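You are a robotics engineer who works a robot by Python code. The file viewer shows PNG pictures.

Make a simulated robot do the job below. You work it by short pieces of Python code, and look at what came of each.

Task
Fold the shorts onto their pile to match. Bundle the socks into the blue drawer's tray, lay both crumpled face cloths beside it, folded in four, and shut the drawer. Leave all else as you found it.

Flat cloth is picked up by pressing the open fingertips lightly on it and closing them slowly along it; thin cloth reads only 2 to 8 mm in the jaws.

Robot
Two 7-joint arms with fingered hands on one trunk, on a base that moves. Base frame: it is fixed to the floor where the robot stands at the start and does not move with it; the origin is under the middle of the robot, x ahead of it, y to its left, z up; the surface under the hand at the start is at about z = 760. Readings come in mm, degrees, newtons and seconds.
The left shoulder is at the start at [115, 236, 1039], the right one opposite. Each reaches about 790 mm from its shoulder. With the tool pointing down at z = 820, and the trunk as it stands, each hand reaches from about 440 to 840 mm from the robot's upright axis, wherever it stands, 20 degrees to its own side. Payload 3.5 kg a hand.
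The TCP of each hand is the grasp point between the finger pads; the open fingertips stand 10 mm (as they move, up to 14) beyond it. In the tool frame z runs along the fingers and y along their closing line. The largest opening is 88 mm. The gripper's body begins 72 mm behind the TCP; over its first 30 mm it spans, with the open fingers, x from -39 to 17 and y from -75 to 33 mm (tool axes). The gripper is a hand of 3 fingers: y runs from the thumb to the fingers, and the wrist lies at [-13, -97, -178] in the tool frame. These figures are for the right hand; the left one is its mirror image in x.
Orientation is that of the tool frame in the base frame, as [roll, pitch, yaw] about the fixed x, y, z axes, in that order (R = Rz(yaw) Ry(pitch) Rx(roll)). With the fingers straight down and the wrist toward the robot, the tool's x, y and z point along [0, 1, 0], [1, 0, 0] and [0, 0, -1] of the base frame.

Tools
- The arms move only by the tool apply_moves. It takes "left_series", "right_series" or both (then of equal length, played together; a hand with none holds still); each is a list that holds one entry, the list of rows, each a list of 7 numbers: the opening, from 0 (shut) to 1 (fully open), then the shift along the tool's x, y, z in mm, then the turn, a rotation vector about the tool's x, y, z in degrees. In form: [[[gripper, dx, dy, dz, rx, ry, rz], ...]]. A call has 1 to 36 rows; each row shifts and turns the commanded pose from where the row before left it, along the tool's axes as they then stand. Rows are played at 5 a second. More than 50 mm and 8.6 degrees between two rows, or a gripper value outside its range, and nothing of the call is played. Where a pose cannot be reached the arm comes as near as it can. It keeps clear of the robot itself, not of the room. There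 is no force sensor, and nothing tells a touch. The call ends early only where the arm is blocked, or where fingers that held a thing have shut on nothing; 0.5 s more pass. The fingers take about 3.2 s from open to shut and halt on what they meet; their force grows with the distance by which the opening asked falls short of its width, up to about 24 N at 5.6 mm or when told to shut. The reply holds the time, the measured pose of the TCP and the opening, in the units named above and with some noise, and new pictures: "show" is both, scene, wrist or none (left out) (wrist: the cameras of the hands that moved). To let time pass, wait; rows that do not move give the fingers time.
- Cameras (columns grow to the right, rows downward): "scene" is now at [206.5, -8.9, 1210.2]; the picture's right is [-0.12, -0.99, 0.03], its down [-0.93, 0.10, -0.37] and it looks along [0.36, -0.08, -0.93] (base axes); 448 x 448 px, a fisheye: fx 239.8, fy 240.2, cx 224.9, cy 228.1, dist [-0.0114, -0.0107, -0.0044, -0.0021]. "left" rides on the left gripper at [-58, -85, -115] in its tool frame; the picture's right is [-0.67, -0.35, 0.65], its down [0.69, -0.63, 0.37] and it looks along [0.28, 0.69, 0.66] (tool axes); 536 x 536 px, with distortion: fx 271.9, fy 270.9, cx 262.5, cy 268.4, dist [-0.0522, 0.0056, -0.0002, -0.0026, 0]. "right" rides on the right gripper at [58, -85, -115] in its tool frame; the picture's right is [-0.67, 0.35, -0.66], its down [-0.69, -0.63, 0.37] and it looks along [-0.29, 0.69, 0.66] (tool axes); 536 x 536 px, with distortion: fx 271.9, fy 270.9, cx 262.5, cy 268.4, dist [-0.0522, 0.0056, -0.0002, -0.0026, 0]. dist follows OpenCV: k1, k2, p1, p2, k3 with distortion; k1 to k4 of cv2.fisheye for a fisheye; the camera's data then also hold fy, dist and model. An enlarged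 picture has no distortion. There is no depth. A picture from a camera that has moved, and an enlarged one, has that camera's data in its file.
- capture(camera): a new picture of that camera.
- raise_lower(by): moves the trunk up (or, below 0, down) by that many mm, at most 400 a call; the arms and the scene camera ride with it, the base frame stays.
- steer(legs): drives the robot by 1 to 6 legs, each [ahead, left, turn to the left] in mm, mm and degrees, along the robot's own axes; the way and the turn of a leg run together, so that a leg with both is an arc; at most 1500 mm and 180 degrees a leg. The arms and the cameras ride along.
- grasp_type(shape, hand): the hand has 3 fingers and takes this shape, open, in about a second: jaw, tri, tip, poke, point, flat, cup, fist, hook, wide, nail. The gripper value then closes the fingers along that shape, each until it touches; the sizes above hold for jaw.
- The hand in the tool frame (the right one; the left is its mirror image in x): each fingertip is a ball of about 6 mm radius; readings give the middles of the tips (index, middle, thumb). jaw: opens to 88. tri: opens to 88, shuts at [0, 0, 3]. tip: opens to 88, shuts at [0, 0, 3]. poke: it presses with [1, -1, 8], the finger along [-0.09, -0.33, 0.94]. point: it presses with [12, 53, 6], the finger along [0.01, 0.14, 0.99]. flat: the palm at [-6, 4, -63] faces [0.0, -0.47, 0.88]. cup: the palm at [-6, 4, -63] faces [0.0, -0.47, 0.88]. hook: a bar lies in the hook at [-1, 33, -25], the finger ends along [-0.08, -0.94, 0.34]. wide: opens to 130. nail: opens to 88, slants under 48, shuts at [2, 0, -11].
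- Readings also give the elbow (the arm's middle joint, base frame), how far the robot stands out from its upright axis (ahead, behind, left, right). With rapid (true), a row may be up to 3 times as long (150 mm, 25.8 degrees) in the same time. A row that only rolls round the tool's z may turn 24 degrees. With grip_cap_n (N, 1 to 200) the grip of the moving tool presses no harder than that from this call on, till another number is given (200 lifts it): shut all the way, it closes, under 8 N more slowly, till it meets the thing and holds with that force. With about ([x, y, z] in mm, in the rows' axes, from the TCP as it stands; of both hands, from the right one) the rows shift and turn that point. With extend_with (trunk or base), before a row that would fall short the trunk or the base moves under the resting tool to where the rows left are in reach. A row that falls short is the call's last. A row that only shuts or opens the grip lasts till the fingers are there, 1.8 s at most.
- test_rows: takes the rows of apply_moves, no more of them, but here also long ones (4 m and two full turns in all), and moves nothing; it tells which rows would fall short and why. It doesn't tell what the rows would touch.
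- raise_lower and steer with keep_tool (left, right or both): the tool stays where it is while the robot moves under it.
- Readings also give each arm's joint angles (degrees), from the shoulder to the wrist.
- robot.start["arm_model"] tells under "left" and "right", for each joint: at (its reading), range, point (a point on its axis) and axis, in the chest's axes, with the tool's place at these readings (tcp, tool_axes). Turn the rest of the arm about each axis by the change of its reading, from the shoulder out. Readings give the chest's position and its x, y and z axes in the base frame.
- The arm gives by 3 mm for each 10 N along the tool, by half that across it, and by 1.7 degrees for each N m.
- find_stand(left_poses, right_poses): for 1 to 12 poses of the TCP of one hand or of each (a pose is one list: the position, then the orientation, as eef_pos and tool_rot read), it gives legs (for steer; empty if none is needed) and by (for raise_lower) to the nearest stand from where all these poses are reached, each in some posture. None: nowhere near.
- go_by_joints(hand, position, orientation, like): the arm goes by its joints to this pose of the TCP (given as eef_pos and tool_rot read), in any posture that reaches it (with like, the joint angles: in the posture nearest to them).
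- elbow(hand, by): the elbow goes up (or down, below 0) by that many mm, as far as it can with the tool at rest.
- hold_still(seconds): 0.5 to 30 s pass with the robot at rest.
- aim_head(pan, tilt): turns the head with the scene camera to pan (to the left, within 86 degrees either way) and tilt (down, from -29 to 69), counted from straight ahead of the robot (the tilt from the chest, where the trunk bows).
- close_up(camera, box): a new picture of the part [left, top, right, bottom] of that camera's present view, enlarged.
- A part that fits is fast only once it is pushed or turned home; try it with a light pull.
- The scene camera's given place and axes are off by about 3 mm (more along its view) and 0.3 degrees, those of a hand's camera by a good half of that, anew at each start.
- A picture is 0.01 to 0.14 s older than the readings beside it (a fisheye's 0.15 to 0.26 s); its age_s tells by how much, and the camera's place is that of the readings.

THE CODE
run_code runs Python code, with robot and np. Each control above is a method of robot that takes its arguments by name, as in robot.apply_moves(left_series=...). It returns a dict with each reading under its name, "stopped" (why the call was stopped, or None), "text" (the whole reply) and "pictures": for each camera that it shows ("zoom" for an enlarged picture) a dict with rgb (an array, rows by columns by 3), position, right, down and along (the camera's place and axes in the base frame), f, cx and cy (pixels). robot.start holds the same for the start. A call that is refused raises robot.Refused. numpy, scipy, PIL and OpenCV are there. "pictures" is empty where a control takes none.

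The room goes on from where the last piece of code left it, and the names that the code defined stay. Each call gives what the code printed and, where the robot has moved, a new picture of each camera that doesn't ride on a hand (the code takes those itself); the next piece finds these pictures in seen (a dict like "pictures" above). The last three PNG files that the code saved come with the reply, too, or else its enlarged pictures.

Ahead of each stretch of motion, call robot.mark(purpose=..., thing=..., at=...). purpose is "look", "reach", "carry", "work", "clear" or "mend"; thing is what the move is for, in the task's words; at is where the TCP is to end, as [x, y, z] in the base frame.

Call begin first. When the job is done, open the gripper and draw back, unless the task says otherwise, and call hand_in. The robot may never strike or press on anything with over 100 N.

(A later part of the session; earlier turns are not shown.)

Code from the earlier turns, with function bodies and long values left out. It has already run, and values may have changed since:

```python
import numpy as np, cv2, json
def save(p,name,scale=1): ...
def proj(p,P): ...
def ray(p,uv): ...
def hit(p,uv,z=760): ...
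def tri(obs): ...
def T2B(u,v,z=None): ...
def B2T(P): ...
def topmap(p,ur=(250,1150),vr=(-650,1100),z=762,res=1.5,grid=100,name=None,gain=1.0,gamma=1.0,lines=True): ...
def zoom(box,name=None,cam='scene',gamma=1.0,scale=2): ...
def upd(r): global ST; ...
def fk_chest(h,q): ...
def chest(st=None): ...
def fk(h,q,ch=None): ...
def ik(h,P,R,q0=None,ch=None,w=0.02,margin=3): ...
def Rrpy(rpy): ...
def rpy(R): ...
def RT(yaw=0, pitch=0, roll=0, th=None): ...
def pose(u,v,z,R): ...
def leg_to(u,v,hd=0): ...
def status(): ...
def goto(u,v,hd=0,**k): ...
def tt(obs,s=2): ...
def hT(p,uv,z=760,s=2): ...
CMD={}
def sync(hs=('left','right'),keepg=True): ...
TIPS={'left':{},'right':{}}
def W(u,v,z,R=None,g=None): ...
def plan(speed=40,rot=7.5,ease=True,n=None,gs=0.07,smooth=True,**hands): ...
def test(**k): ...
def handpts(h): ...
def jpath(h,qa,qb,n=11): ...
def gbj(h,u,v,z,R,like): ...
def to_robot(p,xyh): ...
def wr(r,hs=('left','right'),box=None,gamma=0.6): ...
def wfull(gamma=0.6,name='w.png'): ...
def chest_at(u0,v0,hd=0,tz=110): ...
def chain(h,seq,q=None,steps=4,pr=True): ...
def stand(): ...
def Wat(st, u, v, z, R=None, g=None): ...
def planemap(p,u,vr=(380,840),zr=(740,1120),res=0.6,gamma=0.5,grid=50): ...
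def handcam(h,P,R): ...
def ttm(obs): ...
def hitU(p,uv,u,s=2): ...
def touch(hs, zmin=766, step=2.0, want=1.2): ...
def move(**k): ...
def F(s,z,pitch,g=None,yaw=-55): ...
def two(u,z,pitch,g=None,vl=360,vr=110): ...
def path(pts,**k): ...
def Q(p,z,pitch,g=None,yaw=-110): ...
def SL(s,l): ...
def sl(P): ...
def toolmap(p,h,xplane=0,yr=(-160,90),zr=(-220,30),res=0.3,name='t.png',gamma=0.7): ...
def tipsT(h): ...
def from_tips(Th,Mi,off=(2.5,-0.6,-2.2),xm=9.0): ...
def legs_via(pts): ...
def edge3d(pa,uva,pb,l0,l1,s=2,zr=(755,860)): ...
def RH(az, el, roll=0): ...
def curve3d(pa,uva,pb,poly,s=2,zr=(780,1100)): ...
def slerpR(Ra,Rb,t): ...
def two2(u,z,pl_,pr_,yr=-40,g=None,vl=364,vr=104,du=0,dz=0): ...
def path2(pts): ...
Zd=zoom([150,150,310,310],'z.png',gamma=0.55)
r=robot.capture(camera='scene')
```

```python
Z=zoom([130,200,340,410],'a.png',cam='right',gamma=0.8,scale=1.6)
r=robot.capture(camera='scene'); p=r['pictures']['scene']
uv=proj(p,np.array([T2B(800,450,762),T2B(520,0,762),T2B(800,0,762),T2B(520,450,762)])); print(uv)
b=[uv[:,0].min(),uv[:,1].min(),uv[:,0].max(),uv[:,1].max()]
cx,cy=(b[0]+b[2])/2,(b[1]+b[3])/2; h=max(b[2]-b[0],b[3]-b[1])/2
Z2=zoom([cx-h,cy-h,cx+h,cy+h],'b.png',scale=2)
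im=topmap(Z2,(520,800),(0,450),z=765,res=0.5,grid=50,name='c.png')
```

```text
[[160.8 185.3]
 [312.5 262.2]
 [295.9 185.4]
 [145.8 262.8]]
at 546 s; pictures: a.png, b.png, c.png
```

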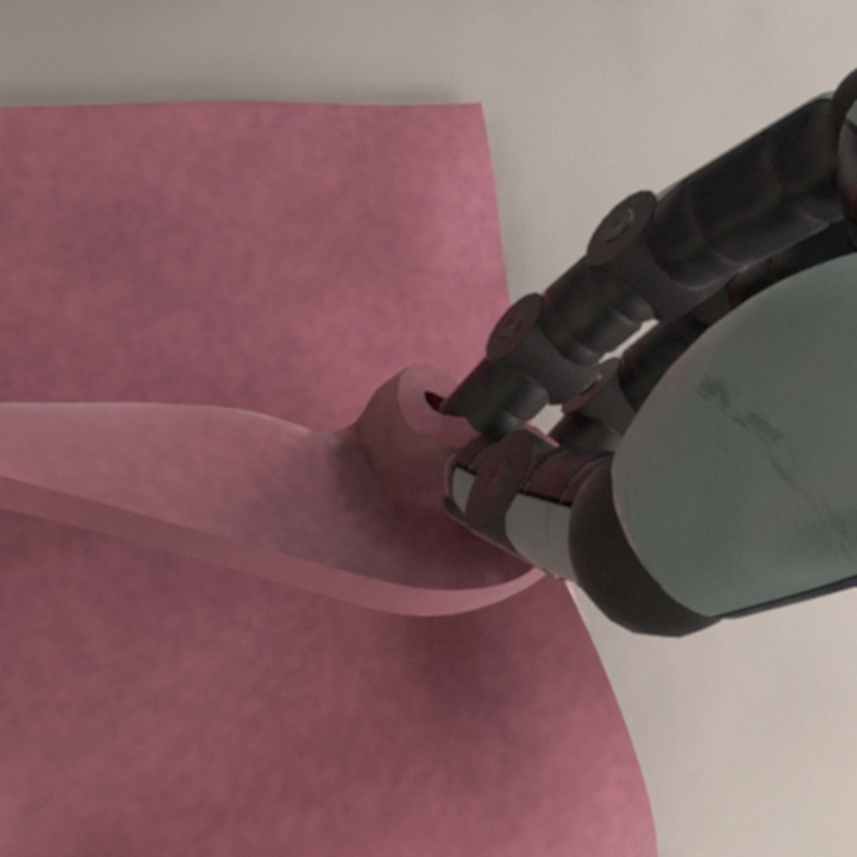

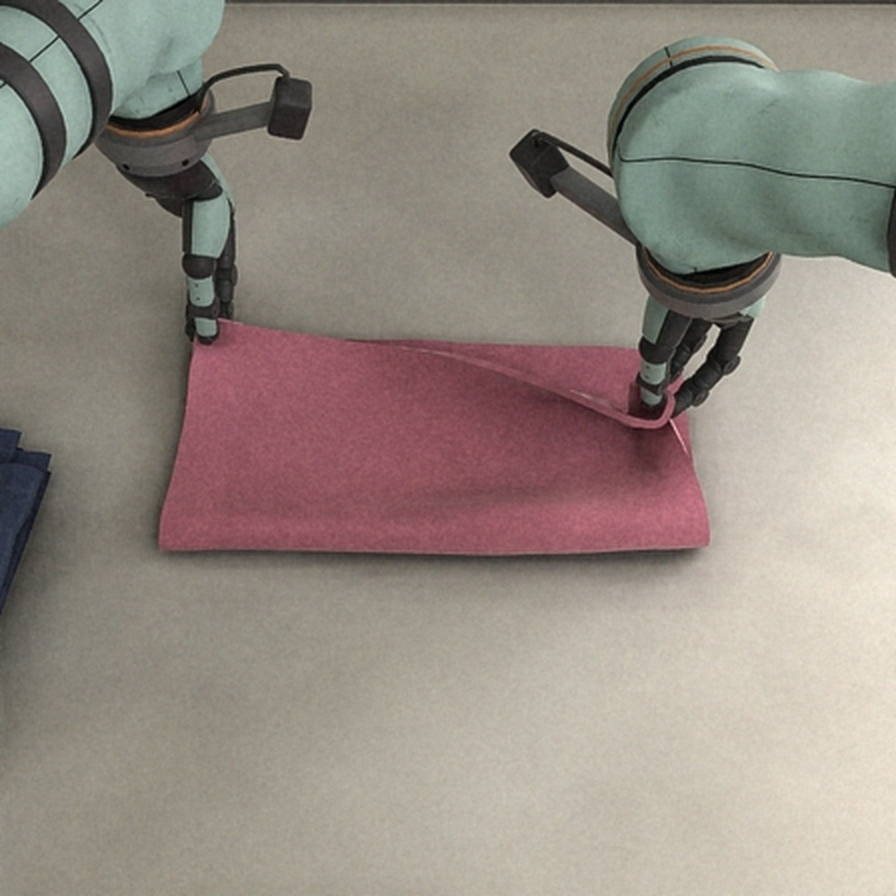

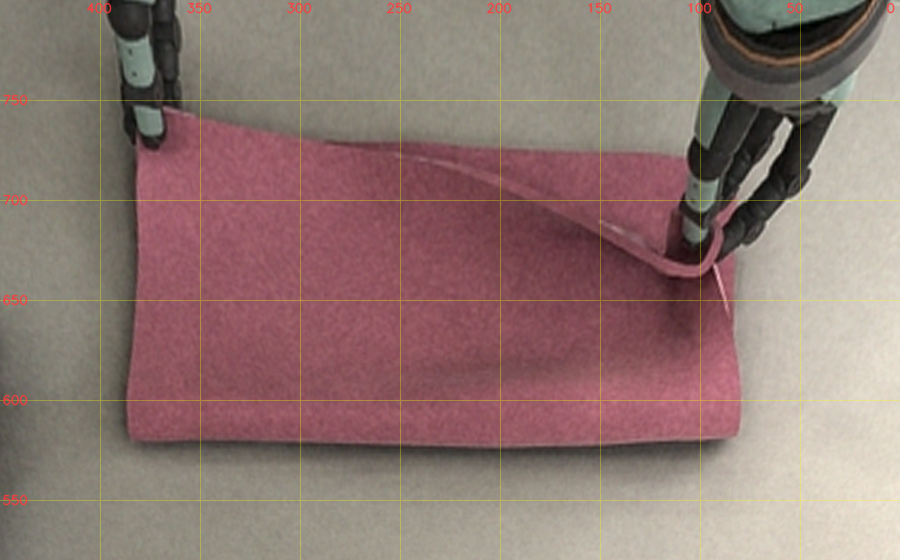

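```python
print(CMD['left'][2],CMD['right'][2],B2T(CMD['left'][0]),B2T(CMD['right'][0]))
robot.mark(purpose='clear',thing='pink face cloth',at=list(T2B(685,88,798)))
r=move(right=[W(669,95,797,RT(-52,-18),0.33),W(683,89,797,RT(-50,-16),0.40)],speed=12,gs=0.08,extra=1)
status(); print(tipsT('right'))
Z=zoom([130,170,390,430],'a.png',cam='right',gamma=0.8,scale=1.6)
Z2=zoom([cx-h,cy-h,cx+h,cy+h],'b.png',scale=2)
```

```text
0.0 0.0 [717.7 365.2 790.8] [659.8 107.2 801.7]
right at [683.5  89.3 797.5] err [0.5 0.3 0.5] 0.4 gap 33.0 tips [[5.6, 24.1, 4.1], [-9.5, 23.7, 2.9], [-0.2, -24.2, 3.0]] elbow [ 467.1  -96.5 1082. ] t 548.0
t 548.0 stop None base uv [110.8 236.1] hd -0.1 chest z 1136.5 [-213.0, 241.0]
  left [717.7 365.3 790.7] [-140.8, -0.5, 112.9] gap 5.6 q [81.4, 12.0, -46.6, 16.0, 89.0, -97.6, 46.9]
  right [683.5  89.3 797.5] [-164.2, 0.0, 62.5] gap 33.0 q [79.8, 39.7, -81.3, 79.3, 90.8, -97.0, 141.2]
[[701.9  75.9 787. ]
 [690.3  66.3 788.3]
 [668.  107.7 801.2]]
at 548 s; pictures: scene, a.png, b.png
```

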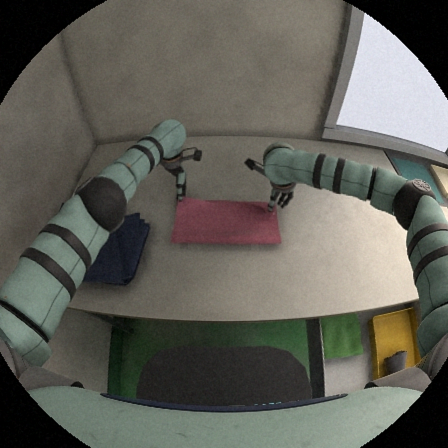

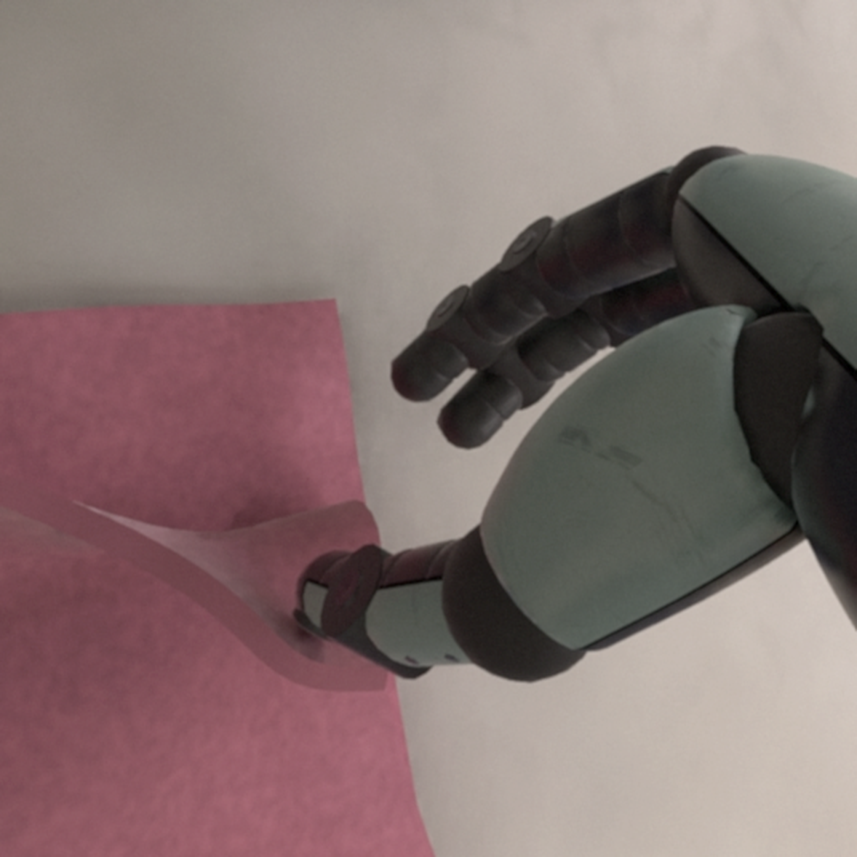

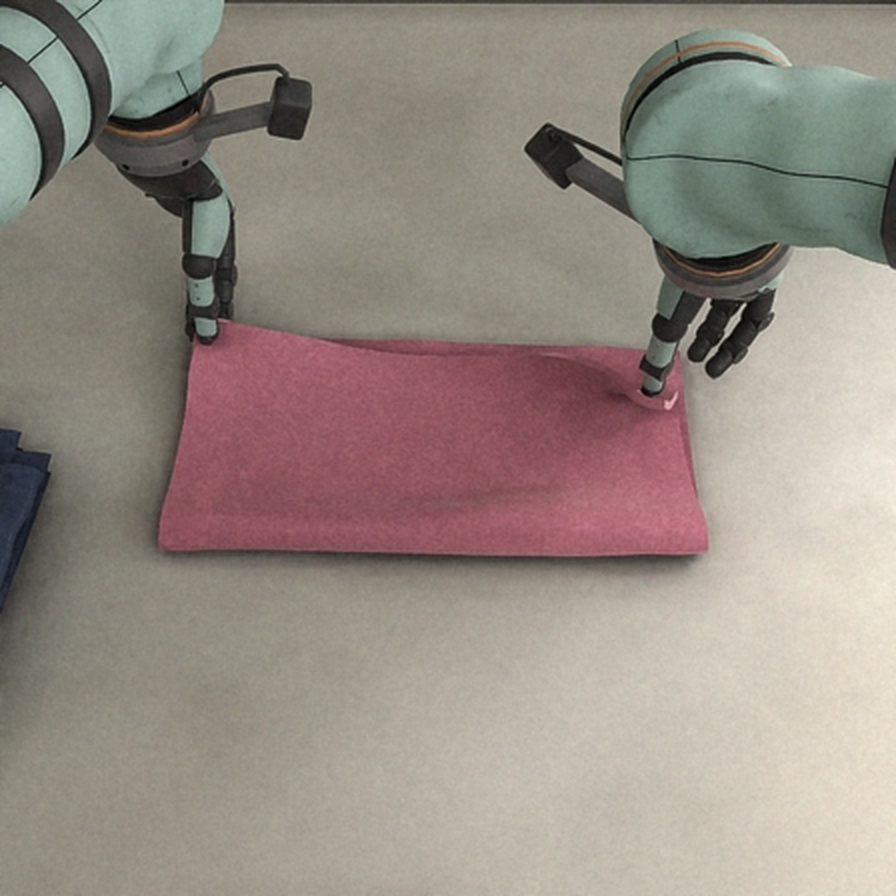

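```python
robot.mark(purpose='clear',thing='pink face cloth',at=list(T2B(745,55,825)))
r=move(right=[W(715,78,799,RT(-48,-12),0.40),W(745,55,825,RT(-45,-8),0.40)],speed=16,gs=0.08,extra=1)
status(); print(tipsT('right'))
Z=zoom([60,170,390,500],'a.png',cam='right',gamma=0.8,scale=1.6)
Z2=zoom([cx-h,cy-h,cx+h,cy+h],'b.png',scale=2)
```

```text
right at [745.5  55.2 825.3] err [0.5 0.2 0.3] 0.5 gap 33.0 tips [[5.6, 24.1, 4.1], [-9.5, 23.7, 2.9], [-0.2, -24.2, 3.0]] elbow [ 472.3  -86.8 1092. ] t 549.7
t 549.7 stop None base uv [110.8 236.1] hd -0.1 chest z 1136.5 [-213.0, 241.0]
  left [717.7 365.3 790.7] [-140.8, -0.5, 112.9] gap 5.6 q [81.4, 12.1, -46.6, 16.1, 89.0, -97.6, 46.9]
  right [745.5  55.2 825.3] [-172.2, -0.4, 67.7] gap 33.0 q [82.2, 38.5, -80.1, 69.0, 83.8, -93.4, 127.7]
[[765.9  42.7 818. ]
 [755.1  32.2 819.1]
 [728.1  72.4 825.6]]
at 550 s; pictures: scene, a.png, b.png
```

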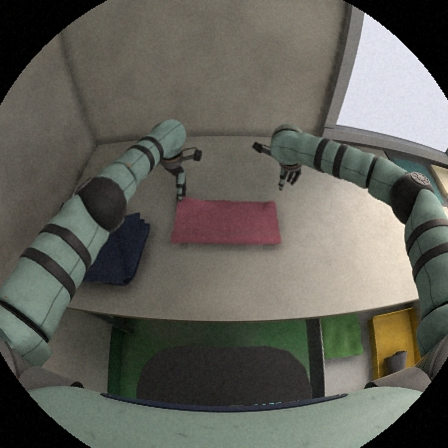

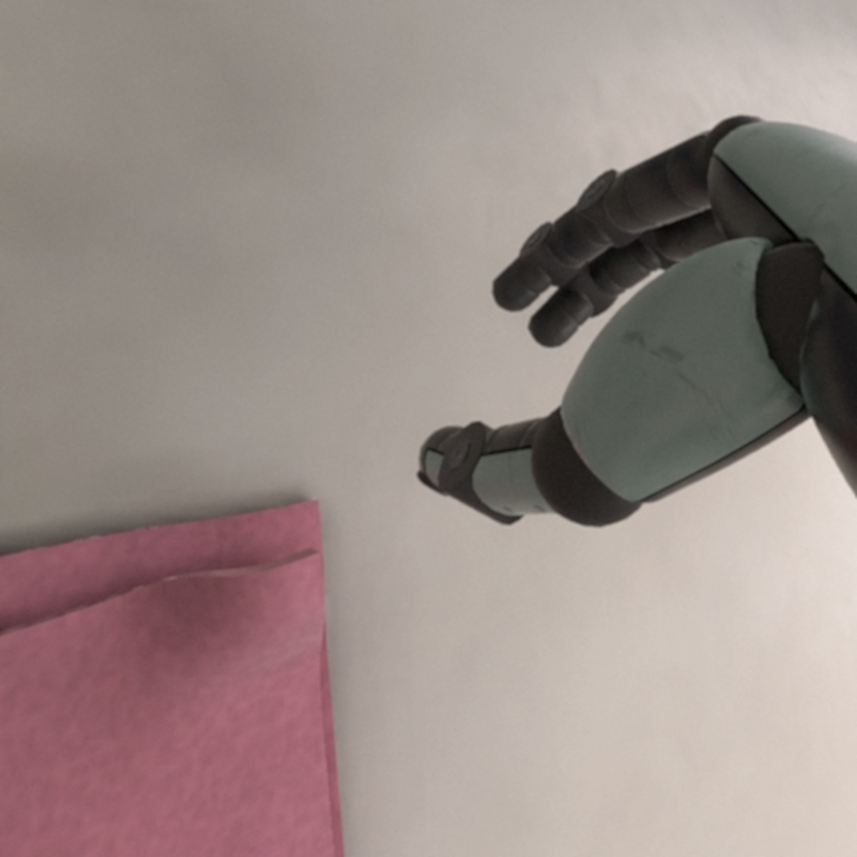

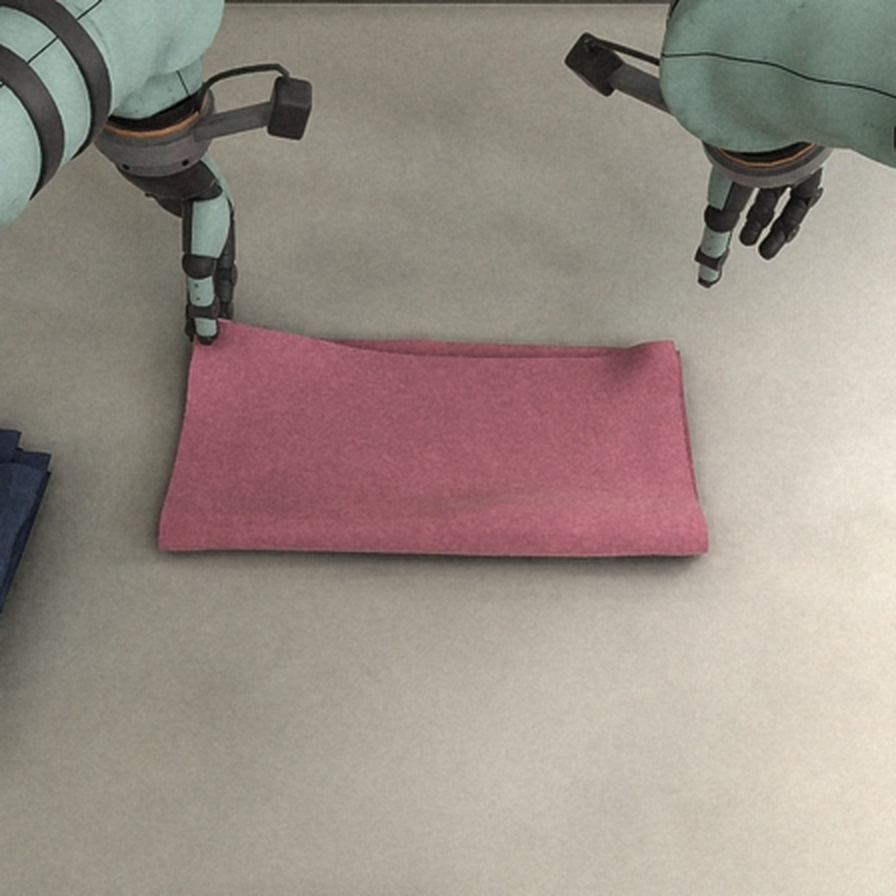

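```python
robot.mark(purpose='clear',thing='pink face cloth',at=list(T2B(745,355,835)))
wl=[W(722,365,792,RT(0,-35),0.22),W(746,366,798,RT(0,-22),0.32),W(745,355,835,RT(-12,-10),0.45)]
t=test(left=wl,speed=16)
if 'every row' in t['text']:
    r=move(left=wl,speed=16,gs=0.08,extra=1)
status(); print(tipsT('left'))
Z2=zoom([cx-h,cy-h,cx+h,cy+h],'b.png',scale=2)
im=topmap(Z2,(520,800),(0,450),z=767,res=0.5,grid=50,name='c.png')
ps=wfull(0.9)
```

```text
10 rows: every row is in reach
left fingertips at the last pose, as now bent (base frame): [[555.0, 611.0, 831.0], [551.0, 626.0, 832.0], [543.0, 613.0, 835.0]]
left at [741.7 356.3 836.2] err [-3.3  1.3  1.2] 0.2 gap 36.6 tips [[-4.8, 24.9, 3.7], [9.1, 26.1, 4.1], [0.1, -26.1, 2.8]] elbow [ 451.6  560.8 1021. ] t 552.0
t 552.0 stop None base uv [110.8 236.1] hd -0.1 chest z 1136.0 [-213.0, 241.0]
  left [741.7 356.3 836.2] [-169.9, 0.2, 100.8] gap 36.6 q [66.8, 32.7, -48.1, 71.6, 72.3, -85.2, 57.9]
  right [745.5  55.3 825.1] [-172.2, -0.3, 67.6] gap 33.0 q [82.3, 38.6, -80.1, 69.0, 83.9, -93.5, 127.8]
[[764.1 346.6 828.2]
 [768.  360.  827.6]
 [716.1 361.9 838. ]]
at 552 s; pictures: scene, b.png, c.png, w.png
```

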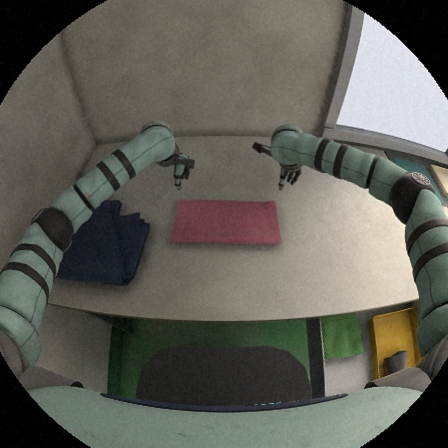

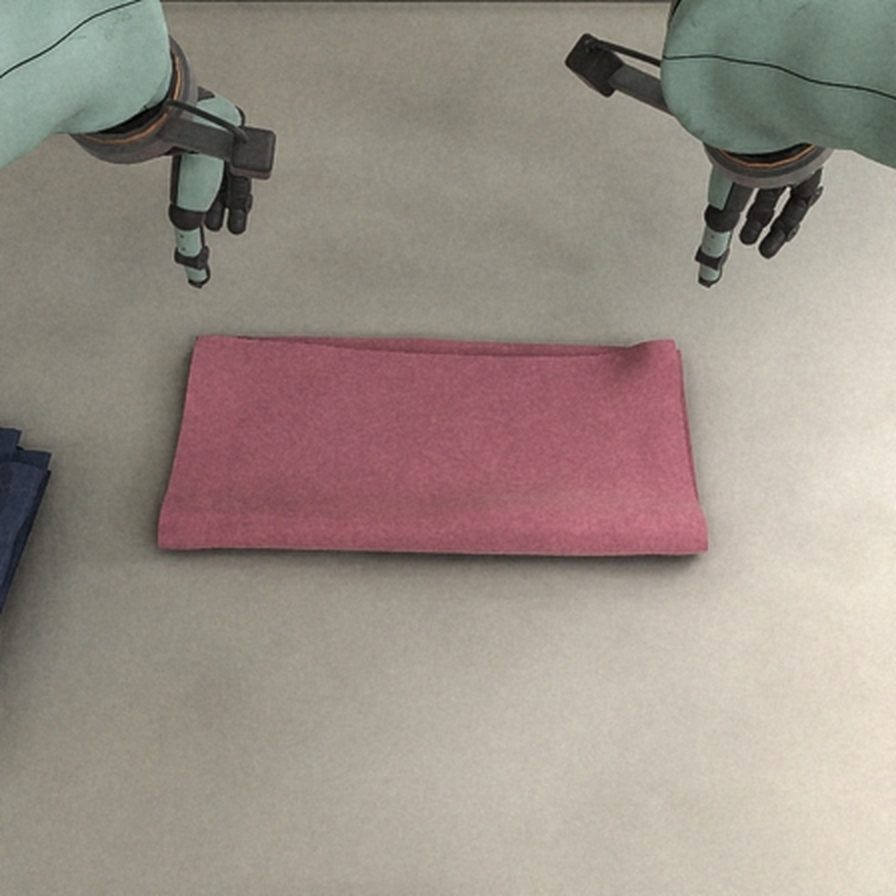

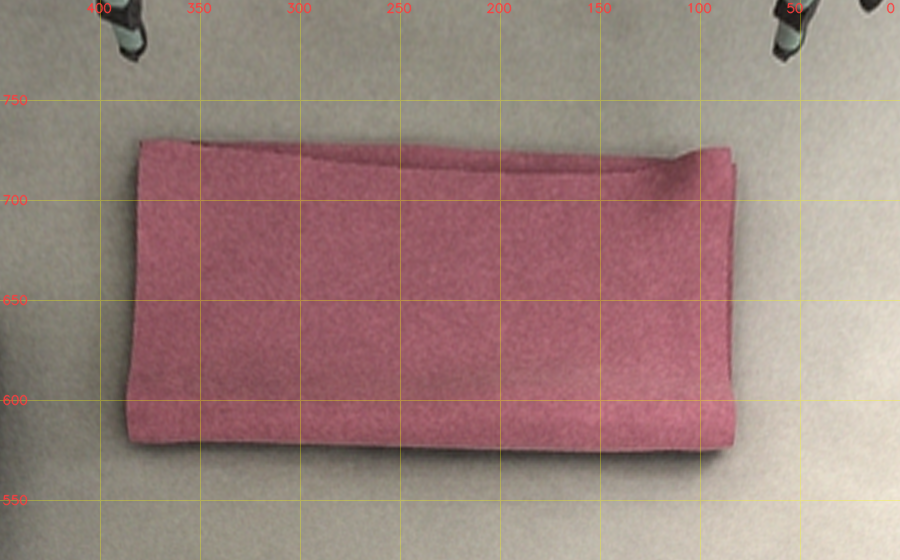

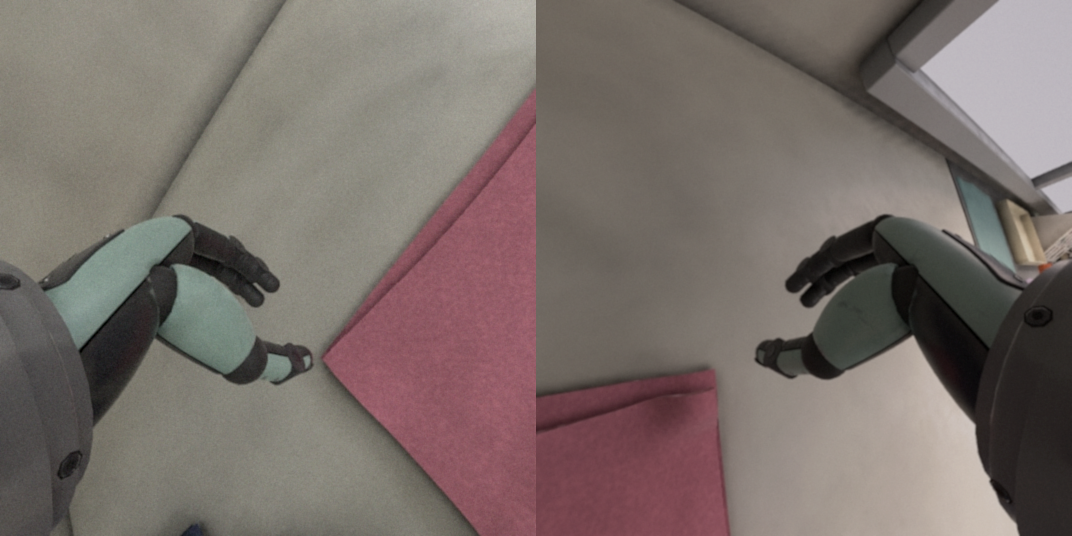

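```python
Zr=zoom([95,345,205,455],'a.png',cam='right',gamma=0.8,scale=1.6)
uv=proj(p,T2B(715,95,770)); print(uv)
Zs=zoom([uv[0]-37,uv[1]-37,uv[0]+37,uv[1]+37],'b.png',scale=2)
Zl=zoom([400,0,536,200],'c.png',cam='left',gamma=0.8,scale=1.6)
```

```text
[271.8 203.2]
at 552 s; pictures: a.png, b.png, c.png
```

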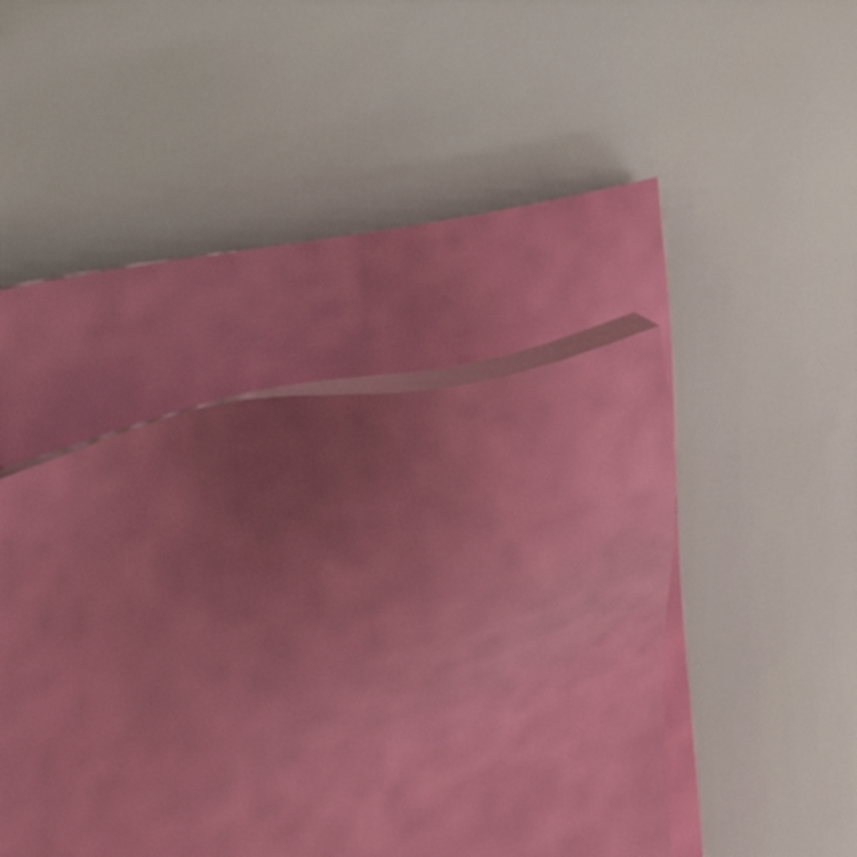

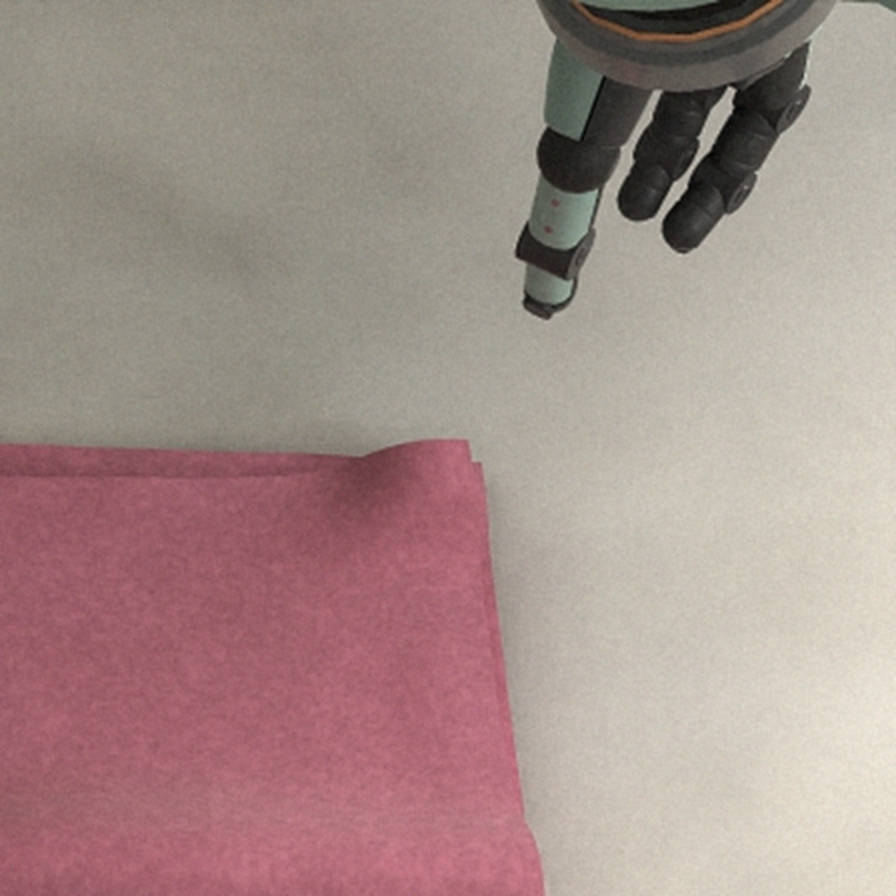

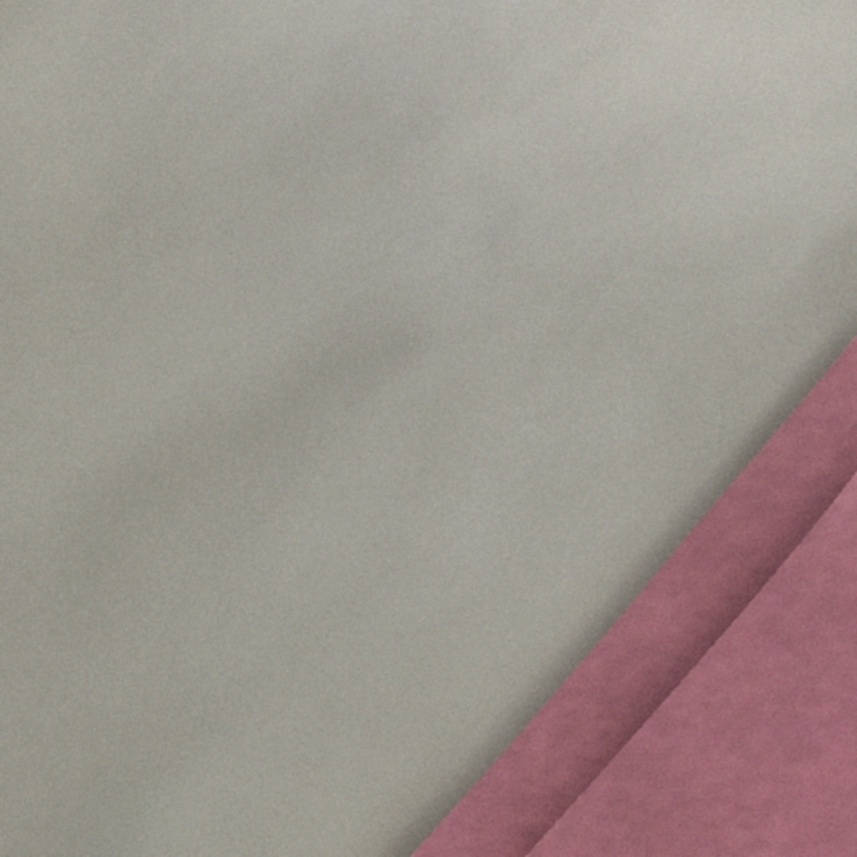

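```python
Z2=zoom([cx-h,cy-h,cx+h,cy+h])
im=topmap(Z2,(520,800),(0,450),z=766,res=0.25,grid=50,lines=False)
a=im.astype(int); m=(a[...,0]-a[...,1])>25
def uvof(i,j): return 800-i*0.25,450-j*0.25
for u in (610,630,650,670,690,710):
    i=int((800-u)/0.25); js=np.where(m[i,200:])[0]+200; print(u,450-js.min()*.25,450-js.max()*.25,450-(js.min()+js.max())*.125)
for v in (100,150,200,233,270,320,370):
    j=int((450-v)/0.25); ii=np.where(m[100:,j])[0]+100; print(v,800-ii.min()*.25,800-ii.max()*.25)
wl=[W(695,295,835,RT(-50,-3),0.62),W(648,233,792,RT(-91.3,1),0.77)]
wr=[W(660,0,900,RT(-25,0),0.3),W(545,-50,1000,RT(0,15),0.2)]
t=test(left=wl,right=wr,speed=40)
print(chain.__doc__)
```

```text
610 386.75 83.75 235.25
630 384.25 83.5 233.875
650 383.25 83.25 233.25
670 382.25 82.75 232.5
690 382.25 82.5 232.375
710 381.5 81.5 231.5
100 726.5 575.25
150 723.5 574.75
200 726.25 576.0
233 728.5 577.0
270 729.0 578.0
320 730.25 579.5
370 731.25 579.25
13 rows: every row is in reach
left fingertips at the last pose, as now bent (base frame): [[508.0, 441.0, 790.0], [522.0, 445.0, 790.0], [494.0, 490.0, 790.0]]
right fingertips at the last pose, as now bent (base frame): [[541.0, 179.0, 1003.0], [546.0, 166.0, 1004.0], [500.0, 157.0, 991.0]]
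None
at 552 s; pictures: scene, 759_zoom.png
```

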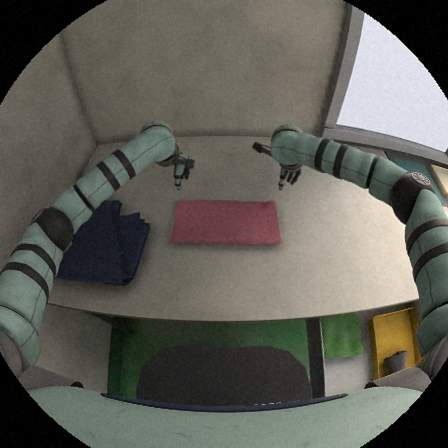

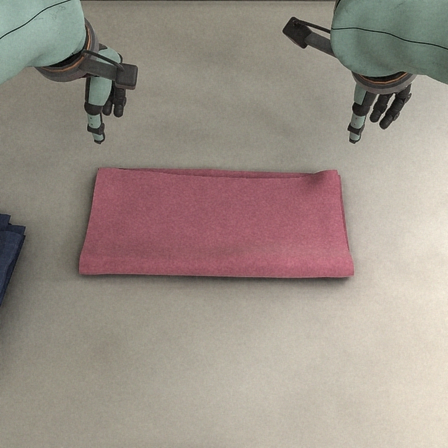

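```python
robot.mark(purpose='reach',thing='pink face cloth',at=list(T2B(648,233,792)))
r=move(left=wl,right=wr,speed=40)
status(); print(tipsT('left'))
ps=wfull(0.9)
im=topmap(ps['left'],(540,770),(40,420),z=767,res=0.45,grid=50,name='c.png')
Z2=zoom([cx-h,cy-h,cx+h,cy+h],'b.png',scale=2)
```

```text
left at [644.3 233.1 793.2] err [-3.7  0.1  1.2] 0.4 gap 69.0 tips [[-5.4, 38.9, 4.1], [9.2, 39.8, 3.5], [0.3, -41.1, 2.8]] elbow [439.8 522.4 979. ] t 556.1
right at [545.6 -49.9 999.9] err [ 0.6  0.1 -0.1] 0.2 gap 17.5 tips [[5.4, 14.3, 4.8], [-8.8, 15.4, 4.2], [0.1, -14.7, 1.2]] elbow [ 250.3 -282.  1046. ] t 556.1
t 556.1 stop None base uv [110.8 236.1] hd -0.1 chest z 1135.9 [-213.0, 241.0]
  left [644.3 233.1 793.2] [178.7, 0.1, 21.3] gap 69.0 q [61.4, 23.1, -46.9, 68.2, 103.7, -78.3, -29.7]
  right [545.6 -49.9 999.9] [165.2, 0.0, 112.7] gap 17.5 q [21.0, 72.0, 0.4, 144.0, 75.3, -99.7, 86.5]
[[637.8 194.2 790. ]
 [652.4 193.  790.6]
 [645.6 274.1 789.5]]
at 556 s; pictures: scene, w.png, c.png, b.png
```

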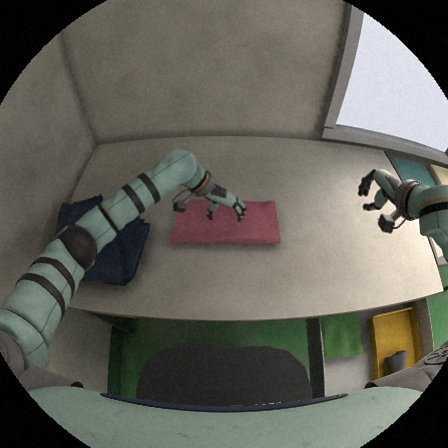

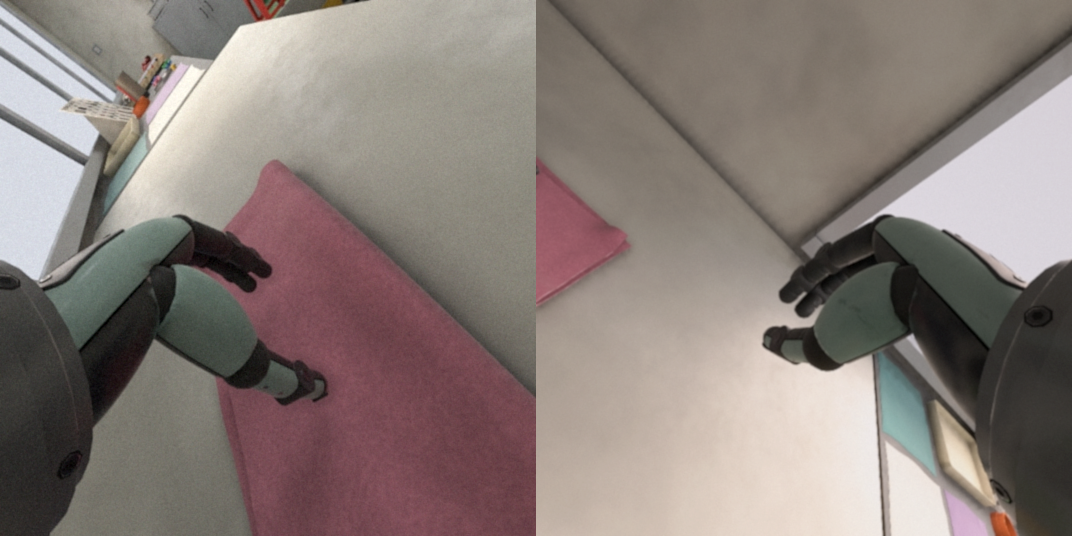

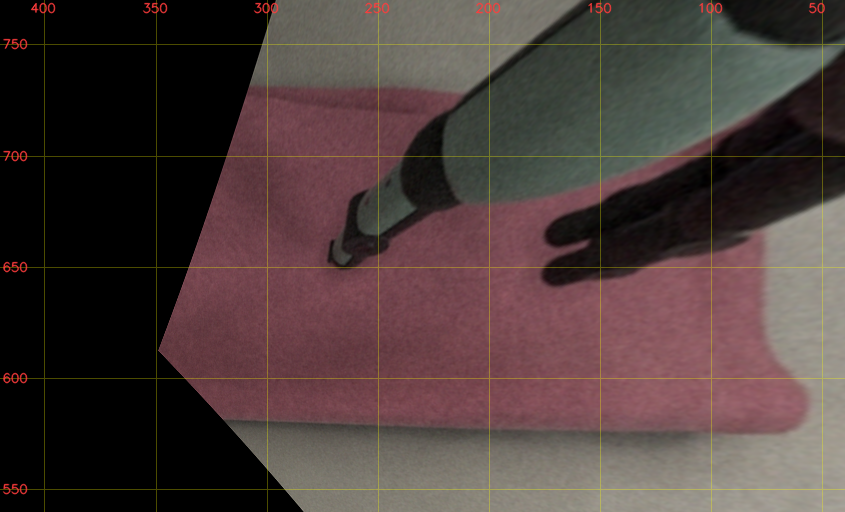

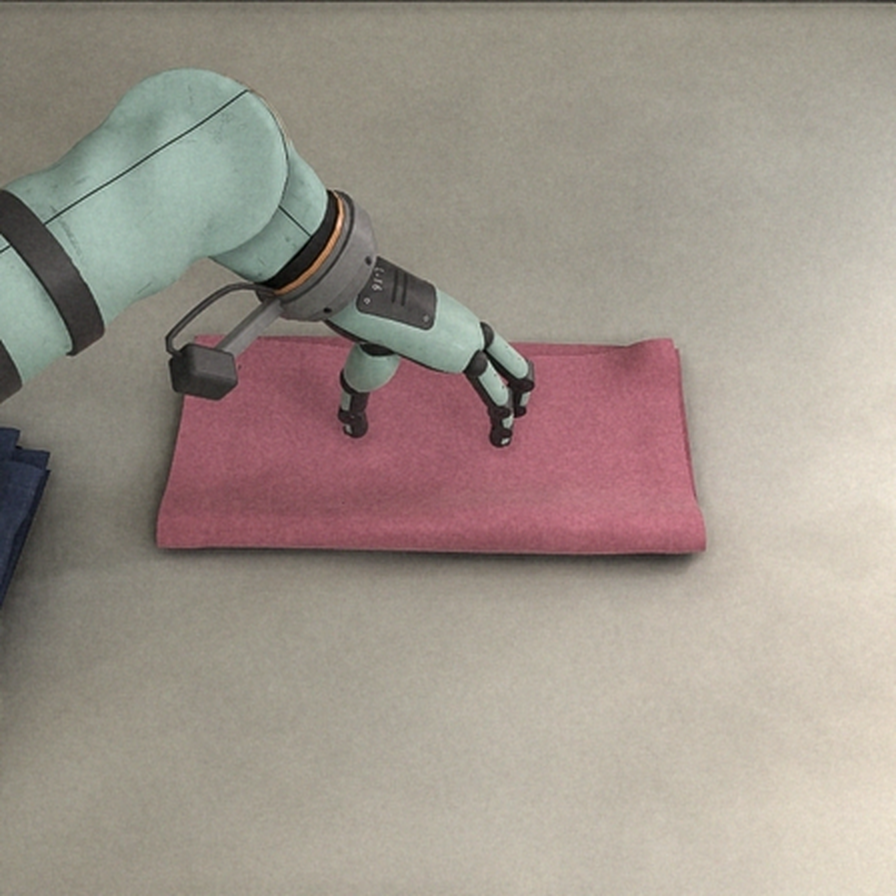

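```python
g=CMD['left'][2]; sync(('left',)); CMD['left'][2]=g
robot.mark(purpose='reach',thing='pink face cloth',at=list(T2B(646,232,774)))
r=move(left=[W(646,232,773.8,RT(-91.3,0.8),0.77)],speed=7,extra=1)
print(tipsT('left'))
```

```text
left at [646.  232.4 775.7] err [0.  0.4 1.9] 0.3 gap 67.3 tips [[-5.2, 38.8, 3.4], [9.4, 40.1, 2.5], [0.3, -41.1, 2.8]] elbow [437.2 513.7 974. ] t 557.8
[[639.8 193.7 772.8]
 [654.4 192.  773.7]
 [647.4 273.4 772.4]]
at 558 s; pictures: scene
```

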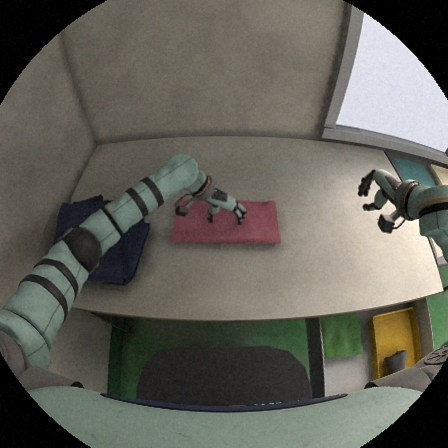

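```python
for hh in ('left','right'):
    print(hh)
    for k in sorted(TIPS[hh]): 
        t=np.array(TIPS[hh][k]); print(k,t[:,1],t[:,2])
```

```text
left
0.0 [  2.2   4.  -12.8] [2.8 5.3 3.4]
0.7 [  2.7   2.7 -14.5] [3.  4.3 2.5]
2.0 [ 8.1  6.8 -7.5] [2.9 3.  1.4]
2.3 [ 6.2  6.3 -1.9] [3.3 2.1 0.8]
2.6 [  2.2   2.7 -16.7] [3.1 3.7 2.9]
3.0 [5.4 9.8 0.9] [ 2.8  3.8 -1.2]
3.3 [5.4 9.8 0.9] [ 2.8  3.8 -1.2]
4.6 [ 7.1  6.  -2.5] [3.1 1.2 0. ]
5.0 [ 5.7  6.6 -9. ] [2.3 1.7 1.9]
5.3 [ 7.3  6.  -3.6] [2.2 1.2 0.5]
5.6 [ 7.2  7.1 -4. ] [2.6 1.8 0.2]
5.9 [ 7.2  7.1 -4. ] [2.6 1.8 0.2]
6.9 [ 6.6  9.8 -1.5] [ 1.7  1.8 -1. ]
7.3 [ 8.2  8.1 -6. ] [3.  2.1 1.3]
7.6 [ 8.5  9.6 -5.3] [2.9 2.9 0.9]
7.9 [ 8.2  7.6 -4.8] [ 3.5  2.3 -0.1]
8.2 [ 7.2  7.9 -3.8] [2.6 2.3 0. ]
8.6 [ 7.6  8.8 -5. ] [2.1 2.4 0.6]
9.2 [11.6 11.3 -8.6] [2.9 2.9 1.6]
9.9 [ 8.2  9.  -6.8] [3.2 2.1 0.7]
10.2 [10.  10.3 -4.8] [ 2.9  2.3 -0.7]
10.9 [13.7 13.9 -7.5] [3.3 4.2 0.4]
11.2 [12.4 13.6 -7.5] [3.1 3.7 1.1]
11.9 [ 6.   9.  -9.8] [1.8 0.5 1.2]
12.5 [11.7 12.4 -9.3] [3.2 2.9 2.5]
13.2 [11.3 12.5 -7.2] [2.2 1.7 1.4]
14.9 [13.  12.9 -9.2] [2.4 2.6 1.7]
19.5 [15.  16.3 -7.2] [ 3.3  3.  -0.4]
22.8 [ 18.3  17.2 -16.9] [3.6 2.8 2.2]
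25.4 [ 17.5  16.7 -21.3] [3.  2.3 1.7]
25.7 [ 18.5  18.8 -19. ] [3.  3.2 2.9]
26.1 [ 18.5  18.8 -19.2] [3.  3.2 2.3]
29.0 [ 21.4  22.5 -22.1] [3.5 3.8 3.6]
29.7 [ 19.8  19.8 -22.4] [3.  2.8 1.1]
33.0 [ 22.6  22.  -22.9] [3.4 2.3 1.6]
34.0 [ 23.1  22.4 -24.9] [3.1 2.8 2.5]
35.0 [ 23.4  23.2 -23.9] [3.  2.6 2.1]
35.3 [ 22.4  22.4 -24.8] [2.8 2.8 3.1]
35.6 [ 23.7  24.2 -25.3] [3.7 2.7 2.1]
36.0 [ 23.4  24.2 -22.9] [3.9 3.1 1.6]
36.6 [ 24.9  26.1 -26.1] [3.7 4.1 2.8]
38.6 [ 25.   25.  -25.9] [4.  3.6 1.6]
38.9 [ 25.3  26.6 -26.4] [2.8 2.5 2.3]
40.6 [ 26.5  26.3 -26.7] [3.6 2.8 3. ]
40.9 [ 26.3  27.6 -26.2] [3.5 3.3 3.1]
41.9 [ 25.9  26.9 -26.9] [2.7 2.6 3.1]
43.6 [ 29.3  28.  -28.8] [3.  3.1 2.8]
45.5 [ 30.9  29.6 -30.5] [3.7 3.2 1.6]
46.9 [ 30.3  30.3 -30.5] [4.1 3.5 3.1]
47.2 [ 30.1  30.9 -29. ] [4.1 4.3 3. ]
47.9 [ 30.8  30.  -30.6] [4.  3.7 1.6]
48.2 [ 29.7  29.9 -31.5] [2.8 3.5 1.7]
48.8 [ 30.1  30.1 -31.1] [4.1 4.9 2.5]
50.2 [ 32.2  32.1 -33. ] [3.3 2.9 2. ]
51.2 [ 29.2  32.3 -33.4] [3.1 3.6 2.6]
51.5 [ 31.9  32.3 -33.3] [2.4 3.  2.8]
51.8 [ 31.5  32.5 -33.5] [4.5 3.1 3.7]
52.1 [ 31.5  32.3 -33.5] [3.4 3.1 2.8]
52.8 [ 31.4  33.2 -33.1] [3.  3.1 2.5]
53.5 [ 31.6  31.6 -33.2] [3.  3.1 3.3]
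58.4 [ 36.9  36.8 -37.7] [2.3 3.  1.9]
60.4 [ 36.3  37.3 -37. ] [2.9 2.6 3.7]
61.4 [ 36.1  36.4 -39.5] [2.9 3.5 1.5]
63.4 [ 36.1  36.1 -37. ] [4.2 4.4 2.8]
65.7 [ 38.9  39.1 -39.3] [3.6 2.9 3.1]
67.0 [ 38.5  39.7 -39.3] [4.  3.3 3.1]
67.3 [ 38.8  40.1 -41.1] [3.4 2.5 2.8]
67.7 [ 40.4  40.7 -38.9] [3.2 3.5 3.1]
69.0 [ 38.9  39.8 -41.1] [4.1 3.5 2.8]
71.0 [ 41.   40.7 -42. ] [4.2 3.5 2.2]
71.9 [ 37.5  39.4 -37.2] [4.  3.1 4. ]
78.5 [ 46.   47.  -46.3] [3.1 3.5 1.2]
right
2.6 [ 8.   7.1 -6.5] [4.  2.7 2.3]
3.6 [ 6.9  7.7 -2.9] [3.  1.9 1.2]
4.0 [ 6.9  7.7 -2.9] [3.  1.9 1.2]
4.6 [ 5.9  6.1 -1.8] [1.9 1.9 0.4]
5.0 [ 5.9  6.1 -1.8] [ 1.9  1.9 -0.1]
5.3 [ 7.5  7.5 -2.6] [2.  1.9 1.2]
5.6 [ 7.   6.9 -3.2] [3.5 2.2 0.4]
5.9 [ 7.7  8.2 -3.2] [3.3 2.4 0.4]
7.3 [ 7.7  9.7 -6.4] [3.4 2.7 1.1]
7.6 [ 8.1  7.7 -3.3] [ 3.2  2.3 -0.1]
8.9 [ 8.6  7.9 -6. ] [2.2 1.1 0.7]
9.2 [ 9.3 11.6 -8.1] [3.1 2.7 1.2]
10.9 [ 9.   7.7 -4.5] [ 2.2  2.  -0.6]
11.2 [ 8.2  7.7 -5.9] [1.6 2.  0.1]
12.9 [ 7.5  9.9 -7.6] [1.9 2.4 1.1]
17.5 [ 14.3  15.4 -14.7] [4.8 4.2 1.2]
21.1 [ 15.8  15.4 -18.9] [2.7 3.9 2.7]
21.4 [ 15.8  15.4 -18.9] [2.7 3.9 2.7]
23.8 [ 17.   16.7 -19.4] [2.8 3.3 2.1]
29.0 [ 19.9  20.4 -21.1] [3.3 2.5 2.7]
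30.4 [ 20.6  21.5 -22.4] [3.  2.4 1.2]
31.4 [ 22.5  21.5 -21.6] [3.4 3.  3.8]
32.3 [26.4 17.3 42.9] [-15.6 -17.4 -35.7]
32.7 [27.6 17.3 42.4] [-16.  -17.4 -35.5]
33.0 [ 24.1  23.7 -24.2] [4.1 2.9 3. ]
35.0 [ 23.4  24.3 -23.9] [2.5 3.  2.8]
35.3 [ 23.3  23.  -23.5] [3.3 2.8 1.6]
35.6 [ 23.6  23.8 -25.1] [5.  3.1 2.3]
36.0 [ 23.7  23.9 -25.1] [3.1 3.3 2.3]
36.6 [ 23.9  23.8 -25.1] [3.1 3.1 2.3]
37.0 [ 23.2  23.8 -25.1] [4.2 2.8 2.3]
37.3 [ 25.   24.4 -25.1] [3.3 2.8 2.3]
37.6 [ 25.   25.4 -25.1] [3.3 3.4 2.3]
38.0 [ 24.2  25.1 -25.1] [2.9 3.  2.3]
39.6 [ 25.4  25.6 -25.8] [3.4 2.5 3.5]
39.9 [28.1 31.3 39.5] [-13.7  -8.1 -34.6]
42.6 [ 27.6  28.6 -27.8] [3.4 3.2 1.5]
46.9 [ 28.9  30.1 -30. ] [2.4 2.9 3.1]
47.2 [ 29.7  29.4 -30.5] [2.9 2.6 3.3]
47.5 [ 28.9  30.1 -30.7] [2.4 2.9 2.6]
47.9 [ 30.5  30.1 -29.9] [2.6 2.3 2.2]
52.5 [ 31.7  31.9 -33. ] [3.9 2.9 3.6]
58.7 [ 36.   35.3 -36.8] [3.4 2.8 3. ]
63.4 [ 36.9  37.3 -39.4] [4.4 3.4 2.4]
66.3 [ 38.3  38.8 -40.1] [3.6 3.  2.7]
66.7 [ 38.3  38.8 -40.1] [3.6 3.  2.7]
67.0 [ 38.7  38.8 -40.1] [2.9 3.  2.7]
83.2 [ 49.   49.7 -50. ] [2.5 4.3 0.6]
99.7 [ 57.2  57.5 -57.7] [-0.8 -1.2 -3.1]
109.6 [ 60.3  60.8 -59.7] [-4.2 -2.8 -4. ]
at 558 s; pictures: none, as the robot has not moved
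```

```python
robot.mark(purpose='work',thing='pink face cloth',at=list(T2B(646,232,774)))
r=move(left=[W(646,232,773.6,RT(-91.3,1.8),0.33)],speed=7,gs=0.045,ease=False)
print(tipsT('left'))
Z2=zoom([cx-h,cy-h,cx+h,cy+h],'b.png',scale=2)
im=topmap(Z2,(520,800),(0,450),z=766,res=0.5,grid=50,name='c.png')
ps=wfull(0.9)
```

```text
left at [645.9 232.3 775.4] err [-0.1  0.3  1.8] 0.3 gap 23.4 tips [[-4.9, 15.9, 2.6], [8.8, 18.3, 2.3], [-0.3, -9.4, 0.9]] elbow [435.8 515.4 972. ] t 560.3
[[640.5 216.4 773.3]
 [654.2 213.7 773.6]
 [645.8 241.6 774.2]]
at 560 s; pictures: scene, b.png, c.png, w.png
```

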